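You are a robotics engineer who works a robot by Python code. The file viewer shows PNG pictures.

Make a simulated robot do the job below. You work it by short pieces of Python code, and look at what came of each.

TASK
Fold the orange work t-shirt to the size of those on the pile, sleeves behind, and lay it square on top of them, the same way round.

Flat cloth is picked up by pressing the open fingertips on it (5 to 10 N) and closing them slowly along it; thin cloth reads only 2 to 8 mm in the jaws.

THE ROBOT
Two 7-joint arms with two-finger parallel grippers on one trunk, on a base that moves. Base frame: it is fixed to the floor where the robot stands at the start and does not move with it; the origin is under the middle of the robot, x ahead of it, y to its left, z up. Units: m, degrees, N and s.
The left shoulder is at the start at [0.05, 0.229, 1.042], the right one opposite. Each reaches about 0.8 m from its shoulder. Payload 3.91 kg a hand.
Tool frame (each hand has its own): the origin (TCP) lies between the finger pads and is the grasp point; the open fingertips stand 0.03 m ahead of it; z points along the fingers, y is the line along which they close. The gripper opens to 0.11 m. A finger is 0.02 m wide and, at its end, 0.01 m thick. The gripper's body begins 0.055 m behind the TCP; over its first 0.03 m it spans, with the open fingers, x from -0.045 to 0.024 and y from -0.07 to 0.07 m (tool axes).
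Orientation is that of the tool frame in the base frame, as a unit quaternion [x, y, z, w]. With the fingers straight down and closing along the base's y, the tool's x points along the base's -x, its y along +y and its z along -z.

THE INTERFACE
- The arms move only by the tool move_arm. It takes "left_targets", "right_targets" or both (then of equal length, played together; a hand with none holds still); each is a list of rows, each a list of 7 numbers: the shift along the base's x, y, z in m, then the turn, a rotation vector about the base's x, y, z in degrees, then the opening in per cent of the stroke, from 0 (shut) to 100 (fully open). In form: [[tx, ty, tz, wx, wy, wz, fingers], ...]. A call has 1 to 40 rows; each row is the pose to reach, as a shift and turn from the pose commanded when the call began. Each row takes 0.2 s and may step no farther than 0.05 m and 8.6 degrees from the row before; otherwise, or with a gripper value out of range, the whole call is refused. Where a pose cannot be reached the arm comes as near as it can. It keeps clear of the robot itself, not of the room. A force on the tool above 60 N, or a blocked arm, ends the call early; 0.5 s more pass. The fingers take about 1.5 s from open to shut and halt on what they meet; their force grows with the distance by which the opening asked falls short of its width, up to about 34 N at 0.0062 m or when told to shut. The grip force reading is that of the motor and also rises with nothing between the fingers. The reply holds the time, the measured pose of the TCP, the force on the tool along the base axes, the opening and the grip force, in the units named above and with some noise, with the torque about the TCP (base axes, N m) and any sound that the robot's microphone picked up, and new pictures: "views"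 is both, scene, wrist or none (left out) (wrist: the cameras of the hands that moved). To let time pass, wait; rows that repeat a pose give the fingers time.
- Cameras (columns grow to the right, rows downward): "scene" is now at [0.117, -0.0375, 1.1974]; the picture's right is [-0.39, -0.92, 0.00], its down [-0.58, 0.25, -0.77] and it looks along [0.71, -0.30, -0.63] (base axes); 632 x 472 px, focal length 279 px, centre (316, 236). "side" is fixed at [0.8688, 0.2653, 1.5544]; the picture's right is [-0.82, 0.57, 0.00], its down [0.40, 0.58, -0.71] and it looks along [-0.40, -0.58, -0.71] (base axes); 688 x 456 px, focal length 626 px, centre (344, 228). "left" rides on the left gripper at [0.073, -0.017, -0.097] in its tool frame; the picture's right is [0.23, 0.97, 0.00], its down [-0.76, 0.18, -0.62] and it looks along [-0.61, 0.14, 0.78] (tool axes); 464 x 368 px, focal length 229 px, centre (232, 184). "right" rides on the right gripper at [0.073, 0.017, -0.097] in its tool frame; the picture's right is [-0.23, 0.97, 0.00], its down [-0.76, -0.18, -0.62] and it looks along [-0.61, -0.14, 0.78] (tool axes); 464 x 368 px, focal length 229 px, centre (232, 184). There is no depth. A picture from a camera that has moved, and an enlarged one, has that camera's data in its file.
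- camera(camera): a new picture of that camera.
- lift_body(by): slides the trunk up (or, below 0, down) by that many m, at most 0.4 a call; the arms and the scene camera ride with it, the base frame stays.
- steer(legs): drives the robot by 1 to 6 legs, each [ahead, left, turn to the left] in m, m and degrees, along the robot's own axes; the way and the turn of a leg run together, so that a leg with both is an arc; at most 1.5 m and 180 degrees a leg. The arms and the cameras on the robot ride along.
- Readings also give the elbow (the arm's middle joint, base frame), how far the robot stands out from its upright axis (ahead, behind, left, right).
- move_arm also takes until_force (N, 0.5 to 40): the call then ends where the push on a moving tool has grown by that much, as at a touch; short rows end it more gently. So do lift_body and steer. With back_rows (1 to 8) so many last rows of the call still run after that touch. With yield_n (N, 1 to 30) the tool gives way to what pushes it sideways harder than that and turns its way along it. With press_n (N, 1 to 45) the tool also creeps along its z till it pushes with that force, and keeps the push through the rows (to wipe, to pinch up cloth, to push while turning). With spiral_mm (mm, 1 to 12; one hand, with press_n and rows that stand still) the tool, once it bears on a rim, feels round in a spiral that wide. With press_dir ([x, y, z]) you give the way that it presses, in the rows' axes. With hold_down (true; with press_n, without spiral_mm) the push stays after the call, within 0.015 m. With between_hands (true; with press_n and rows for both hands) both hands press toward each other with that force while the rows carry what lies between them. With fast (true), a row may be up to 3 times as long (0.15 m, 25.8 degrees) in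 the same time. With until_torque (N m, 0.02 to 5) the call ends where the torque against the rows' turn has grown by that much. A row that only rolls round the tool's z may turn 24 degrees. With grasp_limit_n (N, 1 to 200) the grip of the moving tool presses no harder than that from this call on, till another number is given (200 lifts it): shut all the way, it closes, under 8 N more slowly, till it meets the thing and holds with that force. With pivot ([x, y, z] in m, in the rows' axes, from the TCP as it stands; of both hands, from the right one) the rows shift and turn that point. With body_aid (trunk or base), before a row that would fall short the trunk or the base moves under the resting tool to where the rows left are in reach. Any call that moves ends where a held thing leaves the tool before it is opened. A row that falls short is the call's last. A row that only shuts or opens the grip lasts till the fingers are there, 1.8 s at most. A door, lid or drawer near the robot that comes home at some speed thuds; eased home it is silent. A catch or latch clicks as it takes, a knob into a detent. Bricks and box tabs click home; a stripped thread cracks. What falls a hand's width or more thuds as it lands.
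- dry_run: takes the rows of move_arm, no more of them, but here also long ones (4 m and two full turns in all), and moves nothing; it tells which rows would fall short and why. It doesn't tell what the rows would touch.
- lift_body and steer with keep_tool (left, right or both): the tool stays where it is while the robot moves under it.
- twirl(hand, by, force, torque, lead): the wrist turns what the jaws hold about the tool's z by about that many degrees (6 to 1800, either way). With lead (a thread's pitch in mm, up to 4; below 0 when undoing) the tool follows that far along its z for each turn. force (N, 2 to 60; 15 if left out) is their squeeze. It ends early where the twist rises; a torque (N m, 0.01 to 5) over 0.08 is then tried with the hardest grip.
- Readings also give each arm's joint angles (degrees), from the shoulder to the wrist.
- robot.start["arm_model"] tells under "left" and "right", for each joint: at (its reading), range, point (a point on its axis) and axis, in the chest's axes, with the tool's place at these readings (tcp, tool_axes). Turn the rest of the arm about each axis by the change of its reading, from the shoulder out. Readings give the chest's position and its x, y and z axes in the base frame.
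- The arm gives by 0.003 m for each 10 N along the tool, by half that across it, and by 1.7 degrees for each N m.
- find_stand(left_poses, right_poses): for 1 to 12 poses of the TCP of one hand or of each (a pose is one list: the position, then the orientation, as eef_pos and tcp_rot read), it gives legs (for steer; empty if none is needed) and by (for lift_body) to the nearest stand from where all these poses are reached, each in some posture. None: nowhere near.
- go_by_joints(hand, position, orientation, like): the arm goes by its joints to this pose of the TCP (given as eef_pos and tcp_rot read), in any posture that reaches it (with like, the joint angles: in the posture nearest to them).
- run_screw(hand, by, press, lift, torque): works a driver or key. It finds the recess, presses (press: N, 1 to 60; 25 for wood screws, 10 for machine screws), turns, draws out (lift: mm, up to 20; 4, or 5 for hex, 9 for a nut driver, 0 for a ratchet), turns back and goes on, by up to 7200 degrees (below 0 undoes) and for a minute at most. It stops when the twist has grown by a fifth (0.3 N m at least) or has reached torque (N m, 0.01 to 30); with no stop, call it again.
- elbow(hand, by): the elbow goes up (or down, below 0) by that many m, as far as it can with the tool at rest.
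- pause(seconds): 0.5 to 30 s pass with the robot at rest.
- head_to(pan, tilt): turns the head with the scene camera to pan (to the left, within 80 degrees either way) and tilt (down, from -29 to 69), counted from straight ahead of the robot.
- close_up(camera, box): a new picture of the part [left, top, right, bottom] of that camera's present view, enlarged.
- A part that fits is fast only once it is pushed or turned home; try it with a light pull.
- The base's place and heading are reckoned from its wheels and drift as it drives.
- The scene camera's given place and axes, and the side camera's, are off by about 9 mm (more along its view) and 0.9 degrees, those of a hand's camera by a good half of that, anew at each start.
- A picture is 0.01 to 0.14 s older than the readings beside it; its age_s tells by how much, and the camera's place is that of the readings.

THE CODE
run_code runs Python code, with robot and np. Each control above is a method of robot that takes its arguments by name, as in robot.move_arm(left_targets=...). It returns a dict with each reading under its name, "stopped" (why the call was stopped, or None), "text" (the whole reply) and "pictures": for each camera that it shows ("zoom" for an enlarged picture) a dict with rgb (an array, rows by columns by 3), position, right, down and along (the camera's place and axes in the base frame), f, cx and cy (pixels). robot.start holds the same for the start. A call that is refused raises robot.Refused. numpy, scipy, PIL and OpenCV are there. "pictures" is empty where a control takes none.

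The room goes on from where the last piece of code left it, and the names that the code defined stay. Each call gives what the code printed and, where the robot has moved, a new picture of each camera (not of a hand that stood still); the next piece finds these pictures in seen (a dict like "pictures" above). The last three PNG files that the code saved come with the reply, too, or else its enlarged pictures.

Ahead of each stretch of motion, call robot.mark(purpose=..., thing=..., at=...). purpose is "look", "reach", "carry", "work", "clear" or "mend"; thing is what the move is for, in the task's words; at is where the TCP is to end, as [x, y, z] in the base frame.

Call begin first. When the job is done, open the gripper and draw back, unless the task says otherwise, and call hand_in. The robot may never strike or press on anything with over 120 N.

Request:
begin()

```text
The code runs in /workdir/runs/start0.
time_s: 0.0
left_eef_pos: [0.4635, 0.0801, 1.1181]
left_tcp_rot: [0.002, 1.0, 0.0, 0.0]
left_wrist_force: [0.0, 0.0, 0.0]
left_ft_torque: [0.0, 0.0, 0.0]
left_grip_width: 0.1099
left_grip_force: 0.1
left_joint angles: [135.9, 16.7, -111.7, 73.1, -46.8, 97.8, -129.3]
left_elbow: [0.266, 0.3, 1.254]
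right_eef_pos: [0.3795, -0.2973, 1.0932]
right_tcp_rot: [0.003, 1.0, -0.003, -0.002]
right_wrist_force: [0.0, 0.0, 0.0]
right_ft_torque: [0.0, 0.0, 0.0]
right_grip_width: 0.1099
right_grip_force: 0.0
right_joint angles: [-15.1, 132.8, 36.4, 102.2, -46.8, 94.2, -146.2]
right_elbow: [0.1229, -0.4481, 1.249]
trunk travel left (down, up): [-0.262, 0.241]
robot x, y, heading: [0.0012, 0.0004, 0.1]
stands out: [0.51, 0.3, 0.37, 0.52]
chest position: [-0.0002, 0.0001, 1.0416]
chest axes: [[1.0, 0.0, 0.0], [0.0, 1.0, 0.0], [0.0, 0.0, 1.0]]
head pan, tilt: [-23.2, 39.3]
at 0 s; pictures: scene, right, left, side
```

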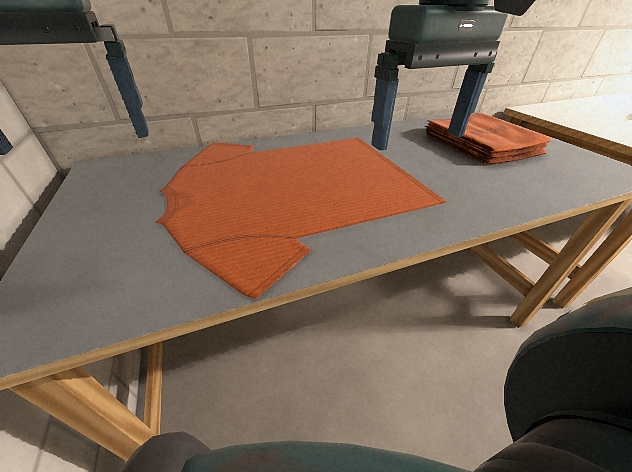

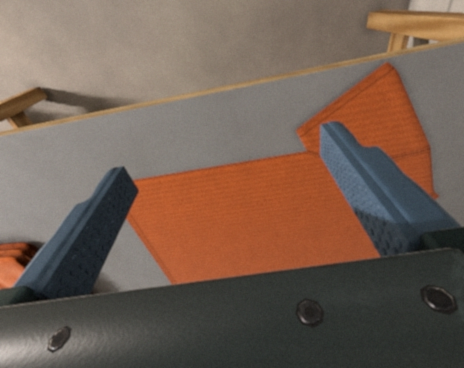

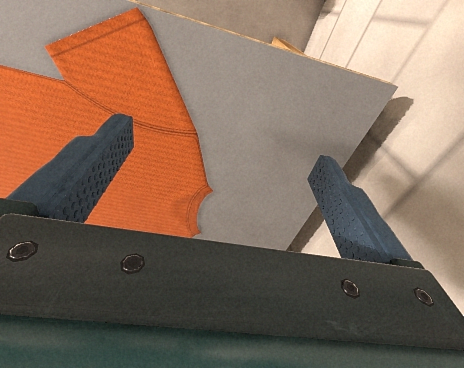

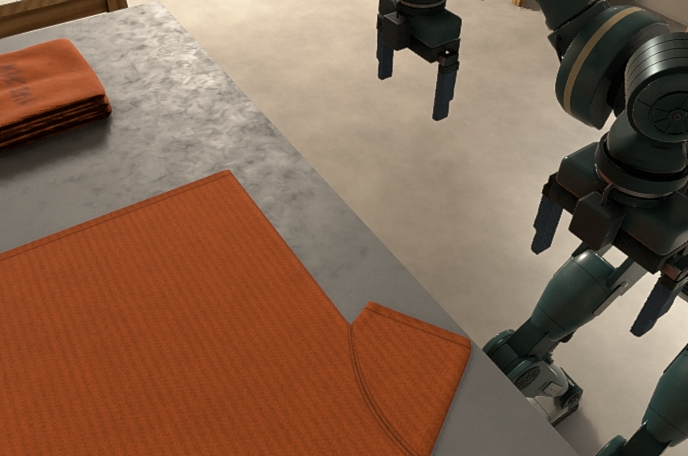

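```python
from PIL import Image
import json
print(robot.start.keys())
for k,v in robot.start['pictures'].items():
    print(k,{a:b for a,b in v.items() if a!='rgb'})
print(robot.start['arm_model'])
z1=robot.close_up(camera='scene',box=[410,90,570,210])
z2=robot.close_up(camera='side',box=[0,20,170,170])
z3=robot.close_up(camera='scene',box=[140,110,460,320])
print(z1['text'])
```

```text
dict_keys(['stopped', 'text', 'time_s', 'left_eef_pos', 'left_tcp_rot', 'left_wrist_force', 'left_ft_torque', 'left_grip_width', 'left_grip_force', 'left_joint angles', 'left_elbow', 'right_eef_pos', 'right_tcp_rot', 'right_wrist_force', 'right_ft_torque', 'right_grip_width', 'right_grip_force', 'right_joint angles', 'right_elbow', 'trunk travel left (down, up)', 'robot x, y, heading', 'stands out', 'chest position', 'chest axes', 'head pan, tilt', 'pictures', 'arm_model'])
scene {'position': array([ 0.117 , -0.0375,  1.1974]), 'right': array([-0.394 , -0.9191,  0.    ]), 'down': array([-0.5817,  0.2494, -0.7742]), 'along': array([ 0.7116, -0.305 , -0.6329]), 'f': 279.1, 'cx': 316.0, 'cy': 236.0, 'age_s': 0.046}
right {'position': array([ 0.3061, -0.2789,  1.1907]), 'right': array([ 0.2337,  0.9723, -0.0069]), 'down': array([ 0.7622, -0.1788,  0.6222]), 'along': array([ 0.6037, -0.1507, -0.7828]), 'f': 229.0, 'cx': 232.0, 'cy': 184.0, 'age_s': 0.04}
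left {'position': array([0.3901, 0.0634, 1.2155]), 'right': array([-2.238e-01,  9.746e-01, -7.000e-04]), 'down': array([0.7626, 0.1755, 0.6227]), 'along': array([ 0.607 ,  0.1389, -0.7825]), 'f': 229.0, 'cx': 232.0, 'cy': 184.0, 'age_s': 0.022}
side {'position': array([0.8688, 0.2653, 1.5544]), 'right': array([-0.825 ,  0.5652,  0.    ]), 'down': array([ 0.3993,  0.5829, -0.7076]), 'along': array([-0.3999, -0.5838, -0.7066]), 'f': 626.4, 'cx': 344.0, 'cy': 228.0, 'age_s': 0.088}
{'left': {'at': [135.87, 16.66, -111.7, 73.09, -46.81, 97.84, -129.34], 'range': [[-66.0, 170.0], [-23.0, 147.0], [-147.0, 147.0], [2.0, 144.0], [-164.0, 164.0], [-115.0, 115.0], [-172.0, 172.0]], 'point': [[0.05, 0.1646, 0.0], [0.05, 0.229, 0.0], [0.112, 0.2557, 0.0639], [0.2658, 0.3, 0.2118], [0.336, 0.237, 0.2385], [0.4636, 0.0802, 0.2663], [0.4635, 0.0802, 0.2113]], 'axis': [[0.0, -1.0, 0.0], [-0.7177, 0.0, 0.6963], [-0.6671, -0.2866, -0.6876], [0.593, 0.3543, -0.723], [-0.6254, 0.7683, -0.1365], [0.7756, 0.6312, -0.0011], [0.0008, 0.0007, 1.0]], 'slides': [False, False, False, False, False, False, False], 'tcp': [0.4634, 0.0801, 0.0763], 'tool_axes': [[-1.0, 0.0036, 0.0008], [0.0036, 1.0, -0.0007], [-0.0008, -0.0007, -1.0]]}, 'right': {'at': [-15.14, 132.81, 36.44, 102.23, -46.8, 94.17, -146.18], 'range': [[-66.0, 170.0], [-23.0, 147.0], [-147.0, 147.0], [2.0, 144.0], [-164.0, 164.0], [-115.0, 115.0], [-172.0, 172.0]], 'point': [[0.05, -0.1646, 0.0], [0.05, -0.229, 0.0], [0.0665, -0.2972, 0.061], [0.1228, -0.4483, 0.2076], [0.21, -0.4082, 0.2277], [0.3798, -0.296, 0.2413], [0.3797, -0.2963, 0.1863]], 'axis': [[0.0, -1.0, 0.0], [-0.9653, 0.0, 0.2612], [0.1775, -0.7336, 0.656], [-0.4192, 0.5467, 0.7248], [0.8325, 0.55, 0.0667], [-0.551, 0.8345, -0.0037], [-0.003, -0.0064, -1.0]], 'slides': [False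, False, False, False, False, False, False], 'tcp': [0.3793, -0.2972, 0.0513], 'tool_axes': [[-1.0, 0.0068, 0.0029], [0.0068, 1.0, -0.0064], [-0.003, -0.0064, -1.0]]}}
3.93 times; it has an f, cx and cy of its own
at 0 s; pictures: 002_zoom.png, 003_zoom.png, 004_zoom.png
```

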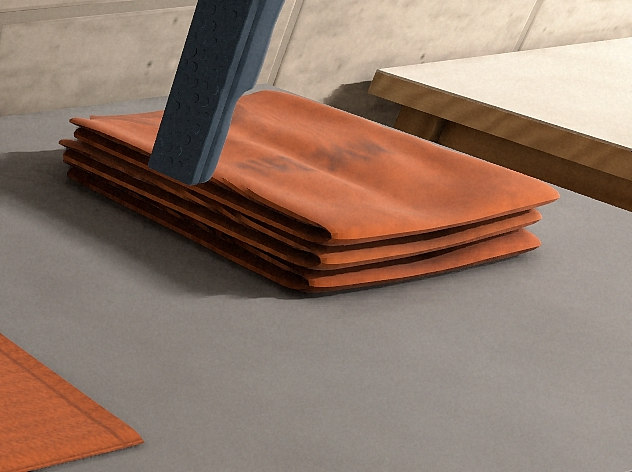

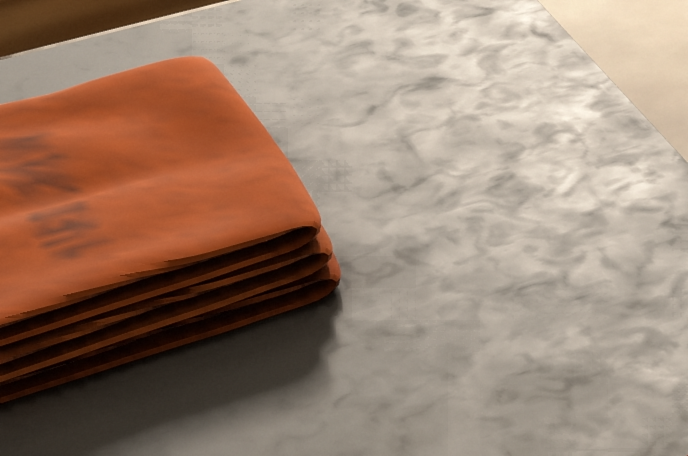

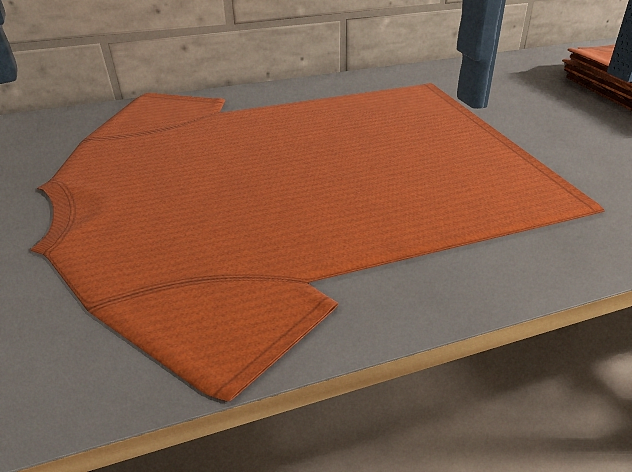

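```python
import cv2
P0=robot.start['pictures']
def ray(p,u,v):
    d=p['along']+p['right']*(u-p['cx'])/p['f']+p['down']*(v-p['cy'])/p['f']
    return np.array(p['position']),d/np.linalg.norm(d)
def onz(p,u,v,z):
    o,d=ray(p,u,v); return o+d*(z-o[2])/d[2]
def proj(p,X):
    d=np.array(X)-p['position']; w=d@p['along']
    return np.array([p['cx']+p['f']*(d@p['right'])/w,p['cy']+p['f']*(d@p['down'])/w])
def tri(obs):
    A=np.zeros((3,3));b=np.zeros(3);R=[]
    for p,u,v in obs:
        o,d=ray(p,u,v);M=np.eye(3)-np.outer(d,d);A+=M;b+=M@o;R.append((M,o))
    X=np.linalg.solve(A,b)
    return X.round(4),[round(float(np.linalg.norm(M@(X-o))),4) for M,o in R]
Z1,Z2,Z3=[z['pictures']['zoom'] for z in (z1,z2,z3)]
print('hem near',tri([(Z3,604,210),(P0['side'],230,169)]))
print('near sleeve top',tri([(Z3,227,402),(P0['side'],472,342),(P0['left'],138,8),(P0['right'],391,63)]))
print('near sleeve low',tri([(Z3,338,303),(P0['side'],370,301),(P0['left'],46,45),(P0['right'],297,130)]))
print('armpit',tri([(Z3,309,282),(P0['side'],352,324),(P0['left'],63,79),(P0['right'],308,152)]))
print('collar',tri([(Z3,29,250),(P0['left'],214,191)]))
z4=robot.close_up(camera='scene',box=[420,105,500,165])
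z5=robot.close_up(camera='scene',box=[145,160,225,240])
z6=robot.close_up(camera='side',box=[0,40,105,150])
```

```text
hem near (array([ 0.5408, -0.5798,  0.8198]), [0.004, 0.004])
near sleeve top (array([ 0.4292, -0.062 ,  0.8112]), [0.0053, 0.0052, 0.0034, 0.0058])
near sleeve low (array([ 0.5064, -0.2015,  0.8121]), [0.0085, 0.0042, 0.0029, 0.0092])
armpit (array([ 0.553 , -0.1849,  0.8123]), [0.0063, 0.0065, 0.0036, 0.0089])
collar (array([0.7209, 0.0969, 0.8263]), [0.0011, 0.0011])
at 0 s; pictures: 005_zoom.png, 006_zoom.png, 007_zoom.png
```

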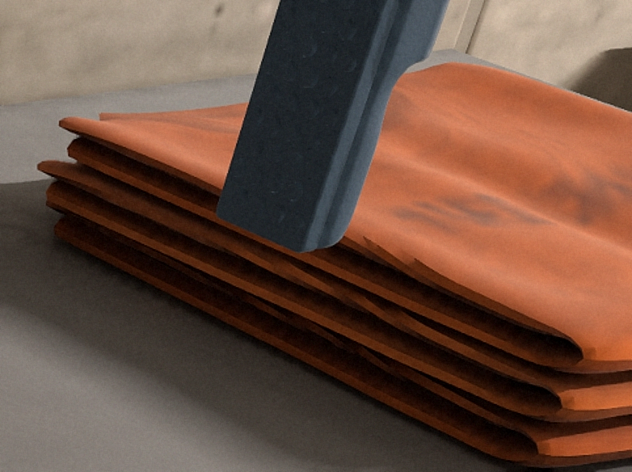

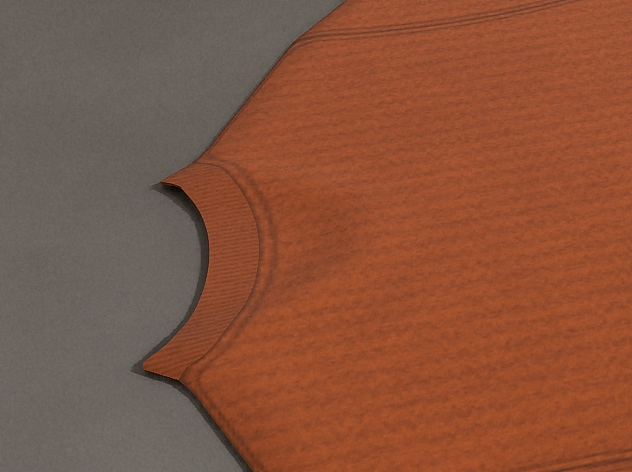

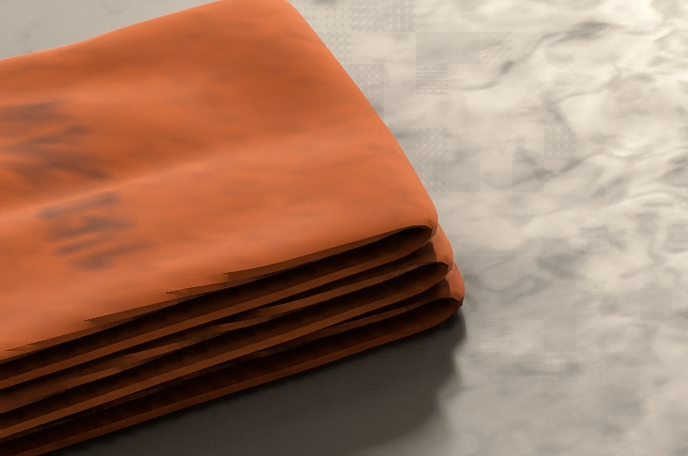

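```python
def topdown(p,z,xr=(0.3,1.15),yr=(-1.3,0.45),s=700,grid=0.1):
    xs=np.arange(xr[1],xr[0],-1/s); ys=np.arange(yr[1],yr[0],-1/s)
    Y,X=np.meshgrid(ys,xs)
    D=np.stack([X,Y,np.full_like(X,z)],-1)-p['position']
    w=D@p['along']; w=np.where(w>0.01,w,np.nan)
    u=p['cx']+p['f']*(D@p['right'])/w; v=p['cy']+p['f']*(D@p['down'])/w
    im=cv2.remap(p['rgb'],np.nan_to_num(u,nan=-9).astype('f4')-.5,np.nan_to_num(v,nan=-9).astype('f4')-.5,cv2.INTER_CUBIC)
    im=np.ascontiguousarray(im); ov=im.copy()
    if grid:
        for x in np.arange(np.ceil(xr[0]/grid)*grid,xr[1],grid):
            r=int(round((xr[1]-x)*s)); cv2.line(ov,(0,r),(im.shape[1],r),(255,255,255),1); cv2.putText(im,'%.2f'%x,(2,r-2),0,0.4,(0,255,255),1);cv2.putText(ov,'%.2f'%x,(2,r-2),0,0.4,(0,255,255),1)
        for y in np.arange(np.ceil(yr[0]/grid)*grid,yr[1],grid):
            c=int(round((yr[1]-y)*s)); cv2.line(ov,(c,0),(c,im.shape[0]),(255,255,255),1); cv2.putText(im,'%.2f'%y,(c+2,12),0,0.4,(0,255,255),1);cv2.putText(ov,'%.2f'%y,(c+2,12),0,0.4,(0,255,255),1)
        im=cv2.addWeighted(im,0.7,ov,0.3,0)
    return im
def save(im,n): Image.fromarray(im).save(n)
save(topdown(P0['scene'],0.812,xr=(0.3,1.25),yr=(-1.4,0.45)),'a.png')
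save(topdown(P0['side'],0.812,xr=(0.3,1.25),yr=(-1.4,0.45)),'b.png')
for n,(u,v) in dict(hemN=(604,210),hemF=(431,83),slNt=(227,402),slNl=(338,303),apN=(309,282),apF=(222,111),slFl=(225,99),slFt=(146,93),shN=(88,309),shF=(84,139),cN=(29,250),cF=(36,188)).items():
    print(n,onz(Z3,u,v,0.814).round(3))
print(tri([(Z1,331,240),(Z2,319,228)]),tri([(Z1,560,196),(Z2,205,57)]),tri([(Z1,305,291),(Z2,338,288)]))
```

```text
hemN [ 0.544 -0.581  0.814]
hemF [ 1.031 -0.604  0.814]
slNt [ 0.433 -0.06   0.814]
slNl [ 0.513 -0.197  0.814]
apN [ 0.558 -0.181  0.814]
apF [ 1.056 -0.202  0.814]
slFl [ 1.108 -0.219  0.814]
slFt [ 1.194 -0.091  0.814]
shN [0.606 0.043 0.814]
shF [1.032 0.025 0.814]
cN [0.742 0.1   0.814]
cF [0.895 0.094 0.814]
(array([ 0.6612, -0.8676,  0.8637]), [0.007, 0.007]) (array([ 0.6544, -1.1296,  0.8639]), [0.0088, 0.0088]) (array([ 0.6619, -0.8623,  0.8213]), [0.0064, 0.0064])
at 0 s; pictures: a.png, b.png
```

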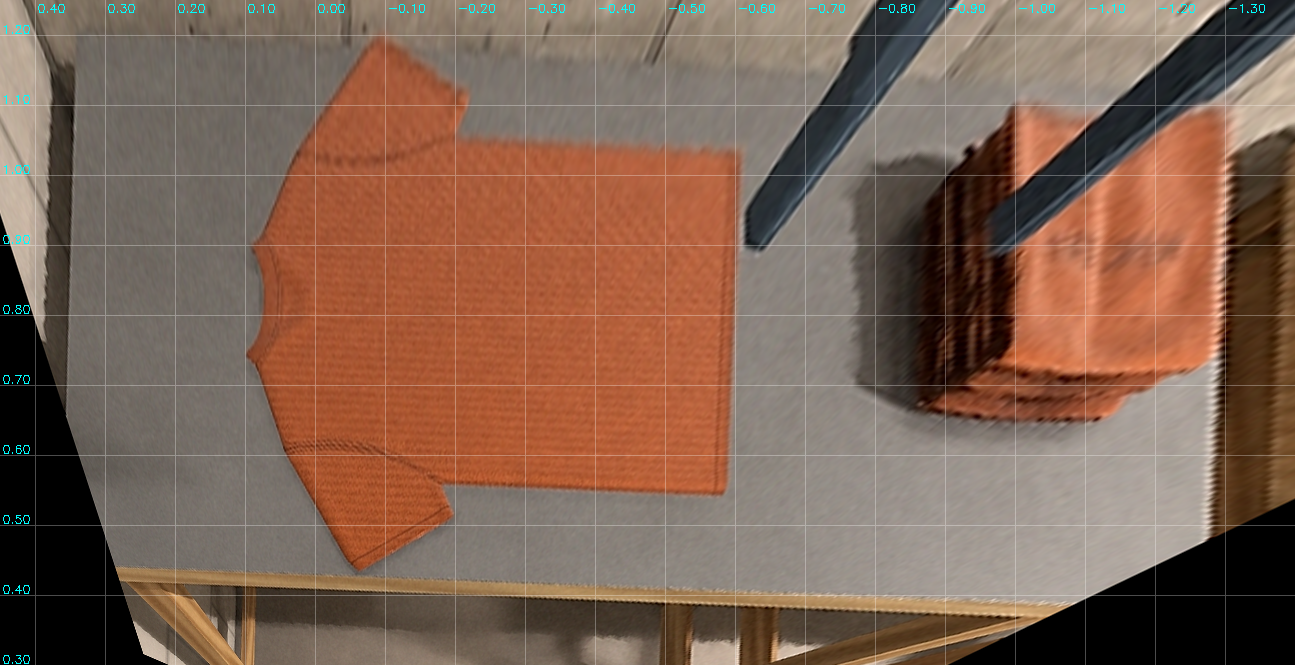

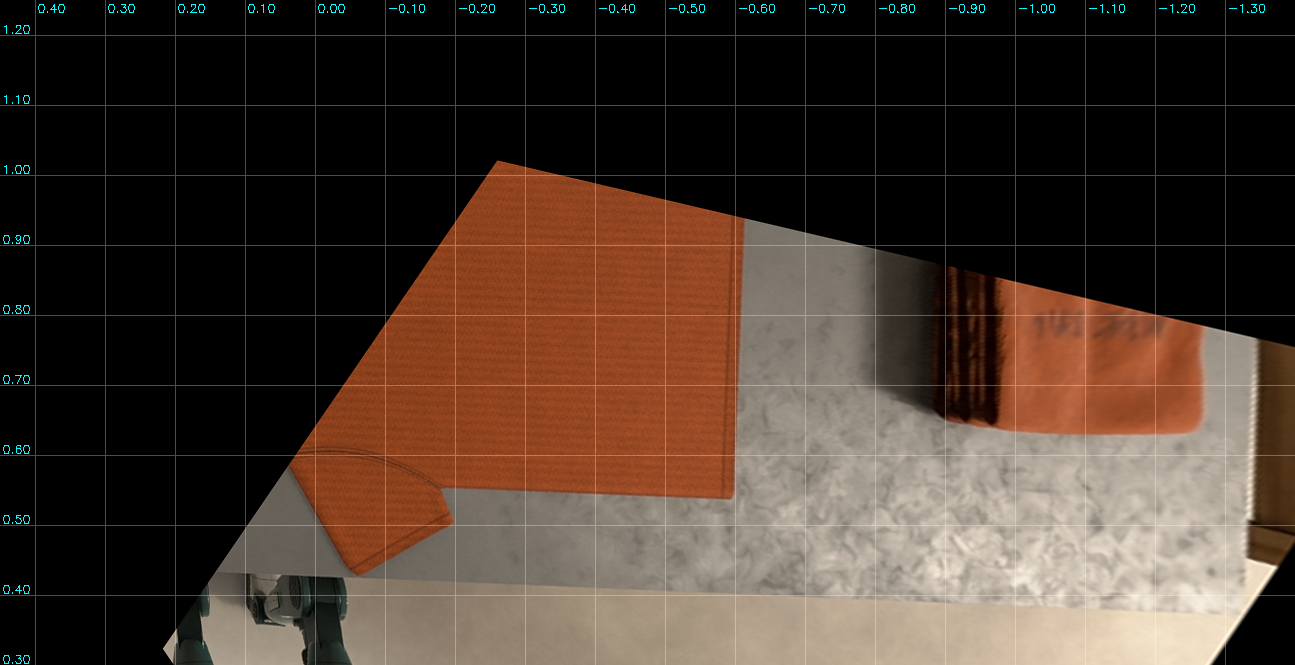

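```python
from scipy.spatial.transform import Rotation as R
z=robot.close_up(camera='side',box=[440,200,688,456])
z=robot.close_up(camera='right',box=[0,0,464,200])
Rd=R.from_quat([0,1,0,0])
def ori(yaw=0,tilt=0,roll=0):
    # yaw about z, then lean of fingers toward +x by tilt
    return R.from_euler('x',roll,degrees=True)*R.from_euler('y',-tilt,degrees=True)*R.from_euler('z',yaw,degrees=True)*Rd
print(ori(0,30).apply([0,0,1]))
for t in (0,20,40):
    q=list(ori(0,t).as_quat())
    r=robot.find_stand(left_poses=[[1.03,0.0,0.84]+q],right_poses=[[1.02,-0.56,0.84]+q])
    print(t,r['text'])
```

```text
[ 0.5        0.        -0.8660254]
0 legs: None
by: None
20 legs: None
by: None
40 legs: None
by: None
at 0 s; pictures: scene, side, 008_zoom.png, 009_zoom.png
```

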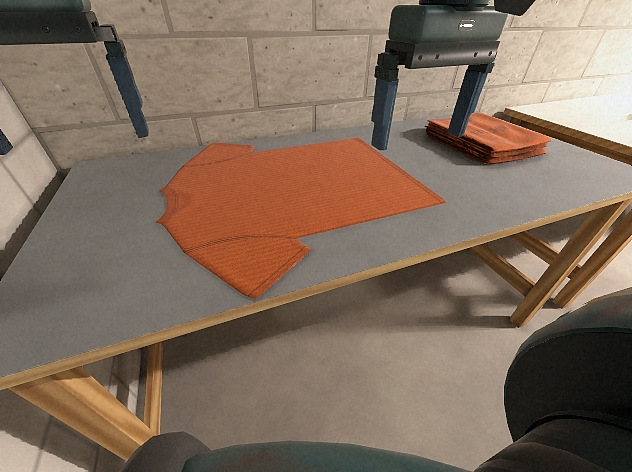

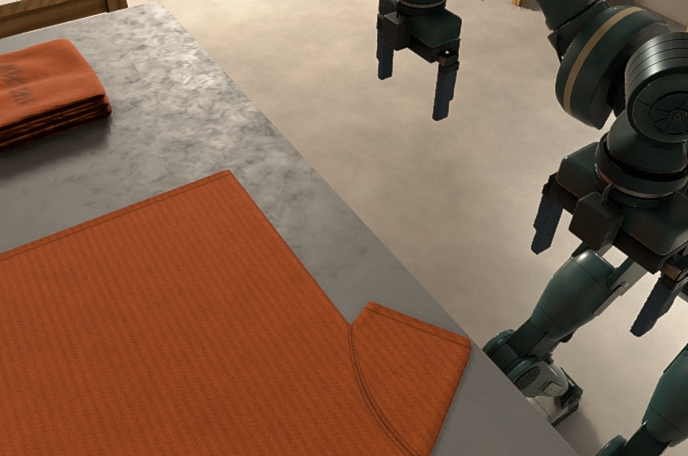

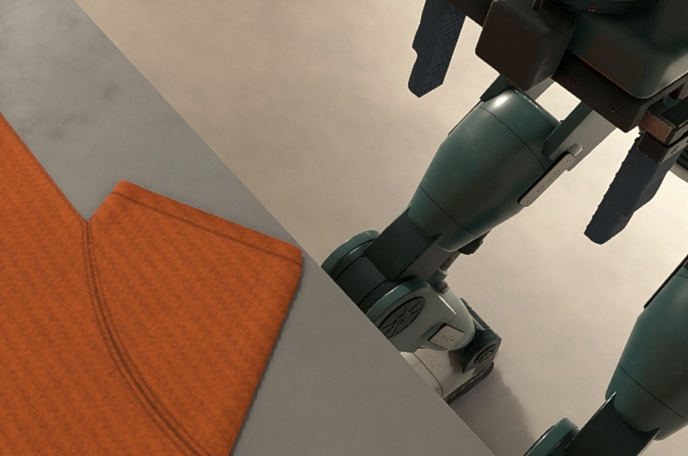

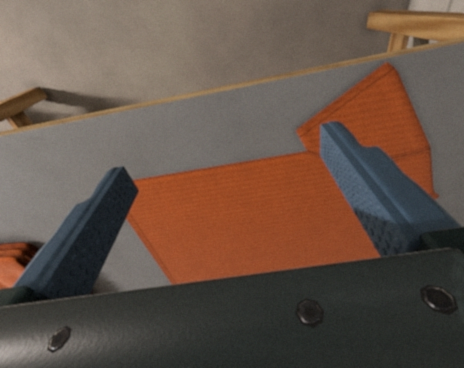

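```python
for t in (0,25,45):
  for x in (0.6,0.7,0.8,0.85,0.9,0.95,1.0):
    q=list(ori(0,t).as_quat())
    r=robot.find_stand(left_poses=[[x,0.0,0.84]+q],right_poses=[[x,-0.5,0.84]+q])
    print(t,x,r['text'].replace('\n',' '))
```

```text
0 0.6 legs: [[0.15, 0.0, 0.0]] by: 0.0
0 0.7 legs: [[0.225, -0.075, 0.0]] by: 0.0
0 0.8 legs: [[0.3, 0.0, 0.0]] by: 0.0
0 0.85 legs: [[0.3, 0.0, 0.0]] by: 0.0
0 0.9 legs: None by: None
0 0.95 legs: None by: None
0 1.0 legs: None by: None
25 0.6 legs: [[0.075, 0.0, 0.0]] by: 0.0
25 0.7 legs: [[0.15, -0.075, 0.0]] by: 0.0
25 0.8 legs: [[0.225, -0.075, 0.0]] by: 0.0
25 0.85 legs: [[0.3, 0.0, 0.0]] by: 0.0
25 0.9 legs: [[0.3, 0.0, 0.0]] by: 0.0
25 0.95 legs: None by: None
25 1.0 legs: None by: None
45 0.6 legs: [[0.075, 0.0, 0.0]] by: 0.0
45 0.7 legs: [[0.075, -0.075, 0.0]] by: 0.0
45 0.8 legs: [[0.15, -0.15, 0.0]] by: 0.0
45 0.85 legs: [[0.225, -0.075, 0.0]] by: 0.0
45 0.9 legs: [[0.3, 0.0, 0.0]] by: 0.0
45 0.95 legs: [[0.3, 0.0, 0.0]] by: 0.0
45 1.0 legs: None by: None
at 0 s; pictures: scene, side
```

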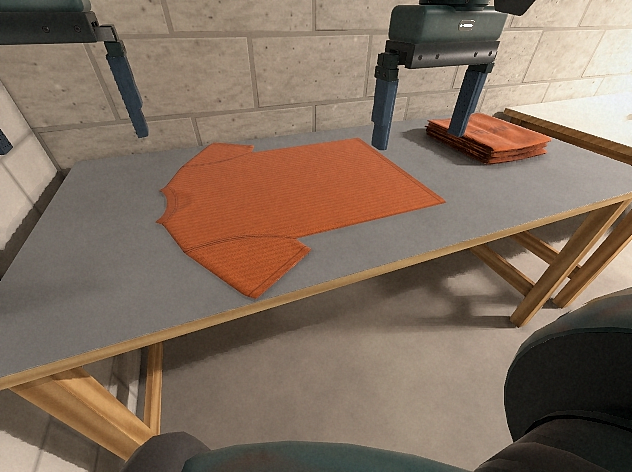

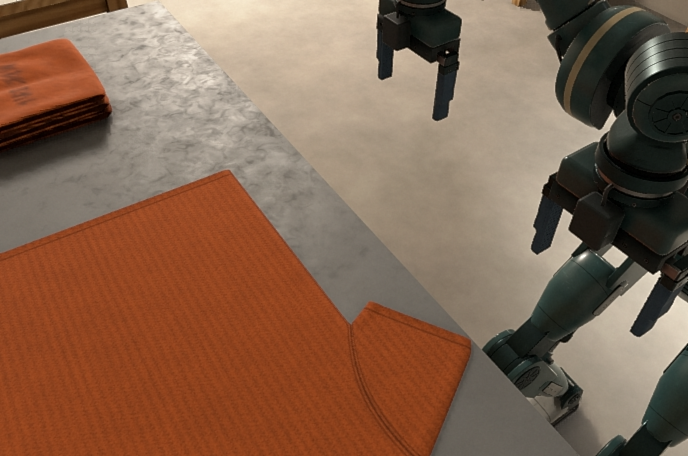

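```python
def fs(L=None,Rr=None):
    kw={}
    if L: kw['left_poses']=L
    if Rr: kw['right_poses']=Rr
    try: return robot.find_stand(**kw)['text'].replace('\n',' ')
    except robot.Refused as e: return 'REF '+str(e)
for t in (0,25,45,60):
  for x in (0.85,0.9,0.95,1.0,1.05):
    q=list(ori(0,t).as_quat())
    print(t,x,fs([[x,-0.89,0.89]+q],[[x,-1.11,0.89]+q]))
q=list(ori(0,0).as_quat())
for x in (0.9,0.95,1.0,1.05): print('single',x,fs([[x,0,0.84]+q]))
print('back',fs([[-0.6,0.2,1.0]+q],[[-0.6,-0.2,1.0]+q]))
def ony(p,u,v,y):
    o,d=ray(p,u,v); return (o+d*(y-o[1])/d[1]).round(3)
for y in (-0.1,-0.15,-0.2):
    print(y,[ony(P0['side'],u,v,y) for u,v in [(500,340),(585,260),(540,305),(565,420)]])
print(onz(P0['side'],565,420,0),onz(P0['side'],580,405,0))
```

```text
0 0.85 legs: None by: None
0 0.9 legs: None by: None
0 0.95 legs: None by: None
0 1.0 legs: None by: None
0 1.05 legs: None by: None
25 0.85 legs: [[0.225, -0.975, 0.0]] by: 0.0
25 0.9 legs: [[0.225, -0.975, 0.0]] by: 0.0
25 0.95 legs: None by: None
25 1.0 legs: None by: None
25 1.05 legs: None by: None
45 0.85 legs: [[0.225, -0.9, 0.0]] by: 0.0
45 0.9 legs: [[0.225, -0.975, 0.0]] by: 0.0
45 0.95 legs: [[0.225, -0.975, 0.0]] by: 0.0
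45 1.0 legs: None by: None
45 1.05 legs: None by: None
60 0.85 legs: [[0.225, -0.9, 0.0]] by: 0.0
60 0.9 legs: [[0.225, -0.975, 0.0]] by: 0.0
60 0.95 legs: [[0.225, -0.975, 0.0]] by: 0.0
60 1.0 legs: [[0.225, -0.975, 0.0]] by: -0.1
60 1.05 legs: None by: None
single 0.9 legs: [[0.225, -0.15, 0.0], [0.0, 0.0, -30.0]] by: 0.0
single 0.95 legs: [[0.225, 0.075, 0.0], [0.0, 0.0, -90.0]] by: 0.0
single 1.0 legs: [[0.225, 0.075, 0.0], [0.0, 0.0, -90.0]] by: 0.0
single 1.05 legs: None by: None
back legs: [[-0.225, 0.0, 0.0]] by: 0.0
-0.1 [array([ 0.293, -0.1  ,  0.656]), array([ 0.112, -0.1  ,  0.748]), array([ 0.205, -0.1  ,  0.69 ]), array([-0.141, -0.1  , -0.085])]
-0.15 [array([ 0.214, -0.15 ,  0.533]), array([ 0.009, -0.15 ,  0.638]), array([ 0.115, -0.15 ,  0.571]), array([-0.279, -0.15 , -0.31 ])]
-0.2 [array([ 0.136, -0.2  ,  0.41 ]), array([-0.095, -0.2  ,  0.528]), array([ 0.024, -0.2  ,  0.453]), array([-0.417, -0.2  , -0.534])]
[-0.08821899 -0.08097313  0.        ] [-0.15637596 -0.08817216  0.        ]
at 0 s; pictures: scene, side
```

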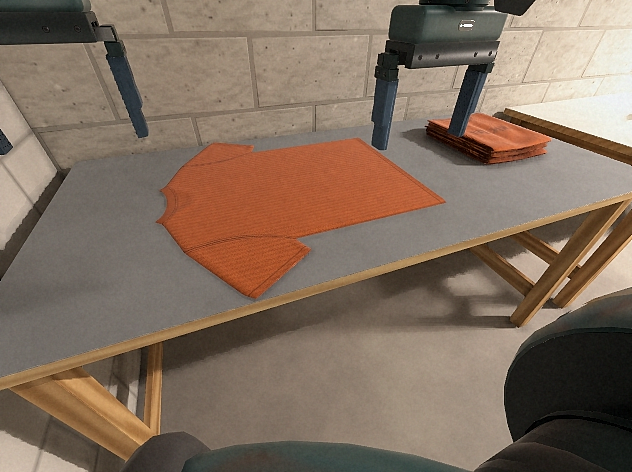

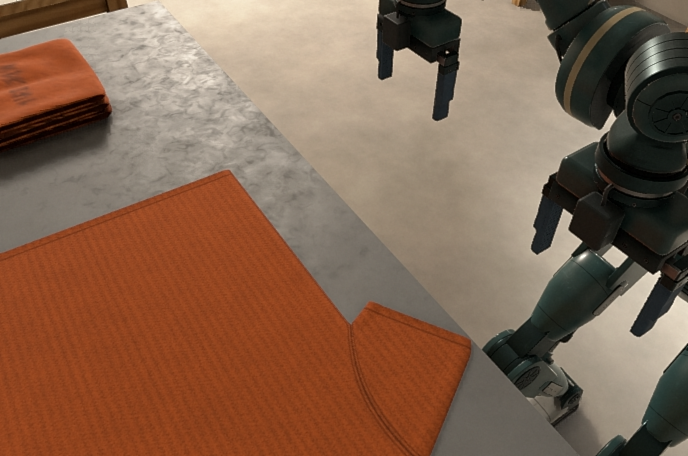

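```python
import time
from scipy.spatial.transform import Slerp
from scipy.interpolate import PchipInterpolator
S=robot.start
CMD={}
def sync(r,hands=('left','right'),op=True):
    global S
    S=r
    for h in hands:
        o=CMD[h][2] if (h in CMD and not op) else min(100,r[h+'_grip_width']/0.11*100)
        CMD[h]=[np.array(r[h+'_eef_pos'],float),R.from_quat(r[h+'_tcp_rot']),o]
sync(S)
def rot(ax,a): 
    ax=np.array(ax,float); return R.from_rotvec(ax/np.linalg.norm(ax)*np.radians(a))
def row(h,p,q,o):
    p0,q0,_=CMD[h]
    return list(map(float,np.r_[np.array(p)-p0,np.degrees((q*q0.inv()).as_rotvec()),np.clip(o,0,100)]))
def dry(L=None,Rr=None):
    kw={}
    if L: kw['left_targets']=[row('left',*w) for w in L]
    if Rr: kw['right_targets']=[row('right',*w) for w in Rr]
    try: return robot.dry_run(**kw)['text']
    except robot.Refused as e: return 'REF '+str(e)
def spline(h,W,n,ease=True,start=None):
    W=[start or CMD[h]]+list(W)
    k=np.arange(len(W)); t=np.arange(1,n+1)/n
    if ease: t=0.5*t+0.5*(3*t*t-2*t**3)
    d=np.array([0]+[max(np.linalg.norm(np.array(W[i+1][0])-W[i][0])/0.05,np.degrees((W[i+1][1]*W[i][1].inv()).magnitude())/8.6,0.05) for i in range(len(W)-1)]).cumsum()
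    d/=d[-1]
    P=PchipInterpolator(d,np.array([w[0] for w in W],float))(t)
    Q=Slerp(d,R.concatenate([w[1] for w in W]))(np.clip(t,0,1))
    O=np.interp(t,d,[w[2] for w in W])
    return [[P[i],Q[i],O[i]] for i in range(n)]
def steps(h,W):
    W=[CMD[h]]+list(W)
    return (round(max(np.linalg.norm(np.array(W[i+1][0])-W[i][0]) for i in range(len(W)-1)),4),round(max(np.degrees((W[i+1][1]*W[i][1].inv()).magnitude()) for i in range(len(W)-1)),2))
def brief(r):
    print('t',r['time_s'],'stopped',r['stopped'],'base',r.get('robot x, y, heading'),'chest',r.get('chest position'))
    for h in ('left','right'):
        if h+'_eef_pos' in r: print(h,r[h+'_eef_pos'],'F',r[h+'_wrist_force'],'w',r[h+'_grip_width'],'gf',r[h+'_grip_force'],'J',r[h+'_joint angles'],'el',r[h+'_elbow'])
def go(L=None,Rr=None,resync=False,**kw):
    global S
    if L: kw['left_targets']=[row('left',*w) for w in L]
    if Rr: kw['right_targets']=[row('right',*w) for w in Rr]
    t0=time.time()
    r=robot.move_arm(**kw); S=r
    for h,W in (('left',L),('right',Rr)):
        if W:
            CMD[h]=[np.array(W[-1][0],float),W[-1][1],W[-1][2]]
            e=np.linalg.norm(CMD[h][0]-r[h+'_eef_pos']); ea=np.degrees((CMD[h][1]*R.from_quat(r[h+'_tcp_rot']).inv()).magnitude())
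            print(h,'err',round(e,4),round(ea,1))
            if resync or r['stopped'] or e>0.008: sync(r,(h,),op=False)
    brief(r); print('wall',round(time.time()-t0,1))
    extra=[l for l in r['text'].split('\n') if not any(l.startswith(k) for k in ('left_','right_','time_s','trunk travel','robot x','stands out','chest','head pan'))]
    if extra: print(extra)
    return r
def yawq(a): return rot([0,0,1],a)*Rd
# fold 1 test, poses relative to the base (base will be at y=-0.31)
def rel(x,y,z,bx=0,by=-0.31): return np.array([x-bx,y-by,z])
for yl in (75,-105):
    qL=yawq(yl)
    L=[[rel(0.47,-0.07,0.95),yawq(yl),45],[rel(0.47,-0.07,0.843),qL,45],[rel(0.275,-0.06,0.91),qL,0],[rel(0.455,-0.07,1.0),rot([0,1,0],20)*qL,0],[rel(0.455,-0.07,1.0,0.18),rot([0,1,0],20)*qL,0],[rel(0.66,-0.08,0.86,0.18),rot([0,0,1],15)*rot([0,1,0],45)*rot([0,0,1],15)*qL,0]]
    print('L',yl,dry(L=L))
for yr in (-45,135):
    qR=yawq(yr)
    qe=rot([1,1,0],45)*rot([0,0,1],-90)*qR
    Rr=[[rel(0.57,-0.555,0.95),qR,45],[rel(0.57,-0.555,0.843),qR,45],[rel(0.37,-0.55,0.87),qR,0],[rel(0.44,-0.55,0.9),rot([1,1,0],20)*rot([0,0,1],-45)*qR,0],[rel(0.44,-0.55,0.9,0.18),rot([1,1,0],20)*rot([0,0,1],-45)*qR,0],[rel(0.52,-0.56,0.86,0.18),qe,0]]
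    print('R',yr,qe.apply([0,0,1]),dry(Rr=Rr))
```

```text
L 75 every row is in reach
L -105 left hand would fall short: row 1, 2, 3, 4, 5, 6 (row 1: joint 6, 7 at its end (1 is at the shoulder); short by 0.116 m and 52.0 degrees; another posture of the arm reaches the last pose; with body_aid the robot looks for a place from which the rows are in reach)
R -45 [-0.5         0.5        -0.70710678] right hand would fall short: row 2 (row 2: joint 1, 2 at its end (1 is at the shoulder); short by 0.095 m and 0.0 degrees; another posture of the arm reaches the last pose; with body_aid the robot looks for a place from which the rows are in reach)
R 135 [-0.5         0.5        -0.70710678] right hand would fall short: row 1, 2, 3, 4, 5, 6 (row 1: joint 1, 7 at its end (1 is at the shoulder); short by 0.173 m and 96.0 degrees; another posture of the arm reaches the last pose; with body_aid the robot looks for a place from which the rows are in reach)
at 0 s; pictures: scene, side
```

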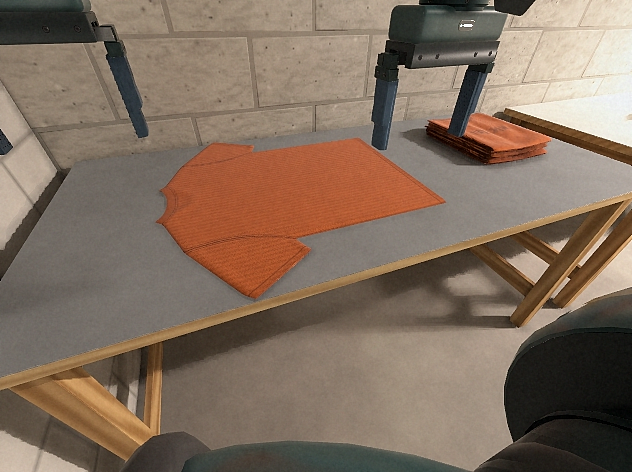

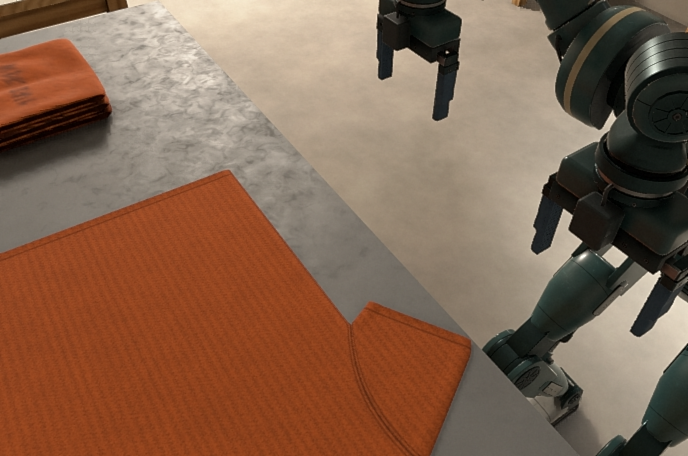

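```python
from scipy.optimize import least_squares
AM=robot.start['arm_model']
def fk(h,q,full=False):
    m=AM[h]; Rm=np.eye(3); t=np.zeros(3); pts=[]
    for i in range(7):
        a=np.array(m['axis'][i]);a=a/np.linalg.norm(a);p=np.array(m['point'][i])
        pts.append(Rm@p+t)
        Ri=cv2.Rodrigues(a*np.radians(q[i]-m['at'][i]))[0]
        t=t+Rm@(p-Ri@p); Rm=Rm@Ri
    T=Rm@np.array(m['tcp'])+t; A=Rm@np.array(m['tool_axes']).T
    return (T,A,pts) if full else (T,A)
def ik(h,p,Q,q0,w=0.002,wm=0.003):
    rg=np.array(AM[h]['range']); Qm=Q.as_matrix(); q0=np.clip(np.array(q0,float),rg[:,0]+1.01,rg[:,1]-1.01)
    mid=rg.mean(1); hw=(rg[:,1]-rg[:,0])/2
    def f(q):
        T,A=fk(h,q)
        return np.r_[(T-p)*10,cv2.Rodrigues(A@Qm.T)[0].ravel()*2,w*np.radians(q-q0),wm*((q-mid)/hw)**3]
    s=least_squares(f,q0,bounds=(rg[:,0]+1,rg[:,1]-1))
    T,A,pts=fk(h,s.x,True)
    return s.x.round(0),round(np.linalg.norm(T-p),4),round(np.degrees(np.linalg.norm(cv2.Rodrigues(A@Qm.T)[0])),1),pts[3].round(2)
def chest(p,base,cz=1.042):
    return rot([0,0,1],-base[2]).apply(np.array(p)-[base[0],base[1],cz])
def ikw(h,p,Q,base,q0,cz=1.042,**k):
    return ik(h,chest(p,base,cz),rot([0,0,1],-base[2])*Q,q0,**k)
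rng=np.random.default_rng(0)
for h,p,yw in (('right',[0.57,-0.555,0.843],-45),('left',[0.47,-0.07,0.843],75)):
    rg=np.array(AM[h]['range'])
    for i in range(10):
        r=ikw(h,p,yawq(yw),(0,-0.31,0),rng.uniform(rg[:,0],rg[:,1]))
        if r[1]<0.002: print(h,r)
```

```text
right (array([ 112.,   29., -133.,   71.,  120.,  -69.,   74.]), np.float64(0.0), np.float64(0.0), array([ 0.31, -0.37,  0.09]))
right (array([ 116.,  -21.,  143.,   71., -132.,  -63.,   17.]), np.float64(0.0), np.float64(0.0), array([ 0.32, -0.13,  0.12]))
right (array([ 115.,  -22.,  140.,   71., -129.,  -64.,   16.]), np.float64(0.0), np.float64(0.0), array([ 0.32, -0.12,  0.11]))
right (array([  72.,   32.,  -58.,   71., -112.,  104., -104.]), np.float64(0.0), np.float64(0.0), array([ 0.31, -0.38, -0.08]))
right (array([  75.,   34.,  -65.,   71., -107.,  101., -103.]), np.float64(0.0), np.float64(0.0), array([ 0.31, -0.39, -0.06]))
right (array([  63.,  -22.,   40.,   71.,  -50., -114.,   16.]), np.float64(0.0), np.float64(0.0), array([ 0.32, -0.13, -0.12]))
right (array([  63.,  -22.,   40.,   71.,  130.,  114., -164.]), np.float64(0.0), np.float64(0.0), array([ 0.32, -0.12, -0.12]))
left (array([ 86.,  51., -86., 101., -92.,  91., -55.]), np.float64(0.0), np.float64(0.0), array([ 0.26,  0.46, -0.01]))
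left (array([ 112.,   46., -121.,  101.,  102.,  -73.,  123.]), np.float64(0.0), np.float64(0.0), array([0.26, 0.44, 0.07]))
left (array([  69.,   48.,  -64.,  101., -102.,  102.,  -57.]), np.float64(0.0), np.float64(0.0), array([ 0.26,  0.45, -0.07]))
at 0 s; pictures: none, as the robot has not moved
```

```python
robot.mark(purpose='reach',thing='orange t-shirt, near sleeve and hem corner',at=[0.57,-0.555,0.92])
r=robot.steer(legs=[[0.005,-0.31,-2.3]]); sync(r); brief(r); print(r['text'])
P1=r['pictures']
q0=np.array(r['right_joint angles']); base=r['robot x, y, heading']
q1=ikw('right',[0.57,-0.555,0.93],yawq(-47),base,[100,33,-110,71,-70,85,-100])
print(q1)
for t in np.linspace(0,1,9):
    T,A,pts=fk('right',q0+(q1[0]-q0)*t,True); print(T.round(2),A[:,2].round(2),pts[3].round(2))
```

```text
t 3.4 stopped None base [-0.0034, -0.3026, -2.5] chest [-0.0019, -0.3057, 1.0416]
left [0.4645, -0.2449, 1.1183] F [-0.1, 0.1, -0.1] w 0.1099 gf 0.1 J [135.9, 16.6, -111.7, 73.1, -46.8, 97.8, -129.3] el [0.2761, -0.017, 1.254]
right [0.3647, -0.6183, 1.093] F [0.0, 0.4, -0.2] w 0.1099 gf 0.0 J [-15.1, 132.8, 36.4, 102.2, -46.8, 94.2, -146.2] el [0.102, -0.7589, 1.249]
time_s: 3.4
left_eef_pos: [0.4645, -0.2449, 1.1183]
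left_tcp_rot: [0.023, 1.0, 0.0, 0.0]
left_wrist_force: [-0.1, 0.1, -0.1]
left_ft_torque: [0.01, 0.0, -0.01]
left_grip_width: 0.1099
left_grip_force: 0.1
left_joint angles: [135.9, 16.6, -111.7, 73.1, -46.8, 97.8, -129.3]
left_elbow: [0.2761, -0.017, 1.254]
right_eef_pos: [0.3647, -0.6183, 1.093]
right_tcp_rot: [0.023, 1.0, -0.004, -0.002]
right_wrist_force: [0.0, 0.4, -0.2]
right_ft_torque: [-0.06, 0.0, 0.01]
right_grip_width: 0.1099
right_grip_force: 0.0
right_joint angles: [-15.1, 132.8, 36.4, 102.2, -46.8, 94.2, -146.2]
right_elbow: [0.102, -0.7589, 1.249]
trunk travel left (down, up): [-0.262, 0.241]
robot x, y, heading: [-0.0034, -0.3026, -2.5]
stands out: [0.51, 0.3, 0.37, 0.52]
chest position: [-0.0019, -0.3057, 1.0416]
chest axes: [[0.9992, -0.0412, 0.0], [0.0412, 0.9992, -0.0002], [0.0, 0.0002, 1.0]]
head pan, tilt: [-23.2, 39.3]
(array([ 104.,   31., -101.,   64.,  -78.,   92., -103.]), np.float64(0.0), np.float64(0.0), array([ 0.32, -0.37,  0.06]))
[ 0.38 -0.3   0.05] [-0.   -0.01 -1.  ] [ 0.12 -0.45  0.21]
[ 0.37 -0.4   0.05] [ 0.11  0.14 -0.98] [ 0.07 -0.49  0.16]
[ 0.37 -0.47  0.01] [ 0.18  0.3  -0.93] [ 0.05 -0.52  0.1 ]
[ 0.38 -0.49 -0.06] [ 0.19  0.46 -0.87] [ 0.06 -0.54  0.03]
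[ 0.42 -0.46 -0.12] [ 0.14  0.57 -0.81] [ 0.1  -0.53 -0.03]
[ 0.47 -0.4  -0.16] [ 0.03  0.6  -0.8 ] [ 0.16 -0.51 -0.05]
[ 0.51 -0.32 -0.17] [-0.07  0.51 -0.86] [ 0.23 -0.48 -0.04]
[ 0.55 -0.26 -0.16] [-0.1   0.31 -0.95] [ 0.29 -0.43 -0.  ]
[ 0.58 -0.23 -0.11] [ 0.   -0.01 -1.  ] [ 0.32 -0.37  0.06]
at 3 s; pictures: scene, right, left, side
```

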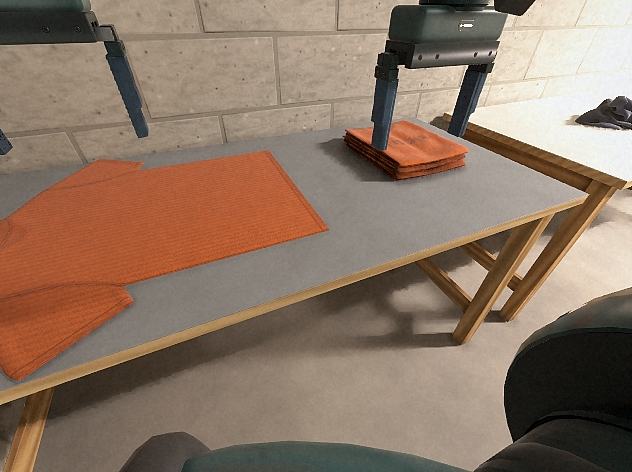

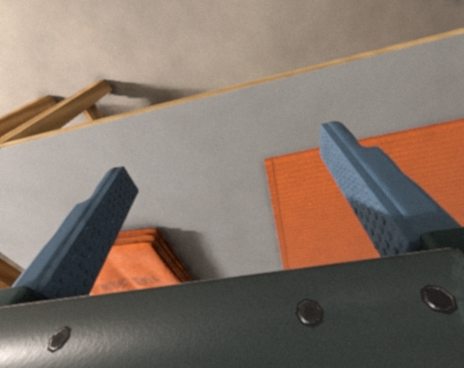

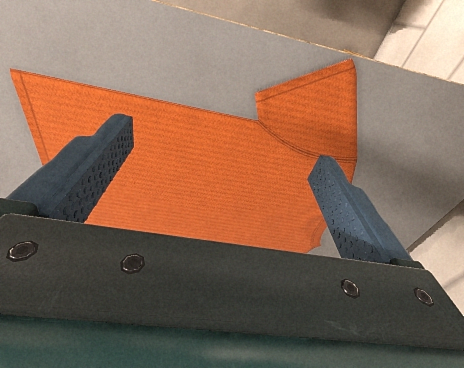

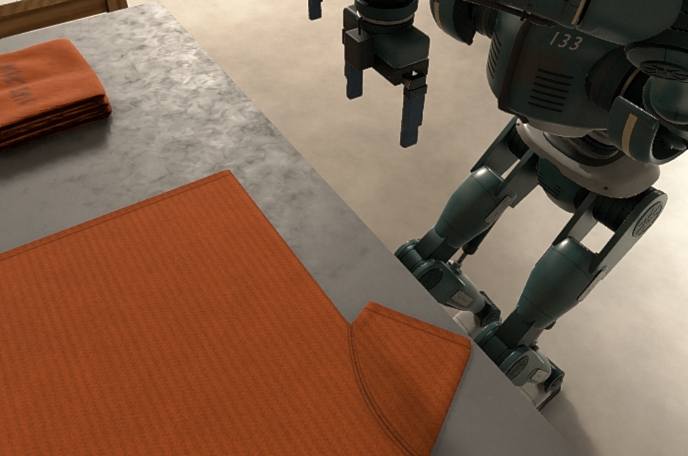

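```python
P1=dict(seen)
Za=robot.close_up(camera='scene',box=[335,100,475,205])['pictures']['zoom']
Zb=robot.close_up(camera='left',box=[230,40,390,170])['pictures']['zoom']
Zc=robot.close_up(camera='right',box=[80,130,300,300])['pictures']['zoom']
print(Zb['rgb'].shape,Zc['rgb'].shape)
```

```text
(368, 464, 3) (368, 464, 3)
at 3 s; pictures: 069_zoom.png, 070_zoom.png, 071_zoom.png
```

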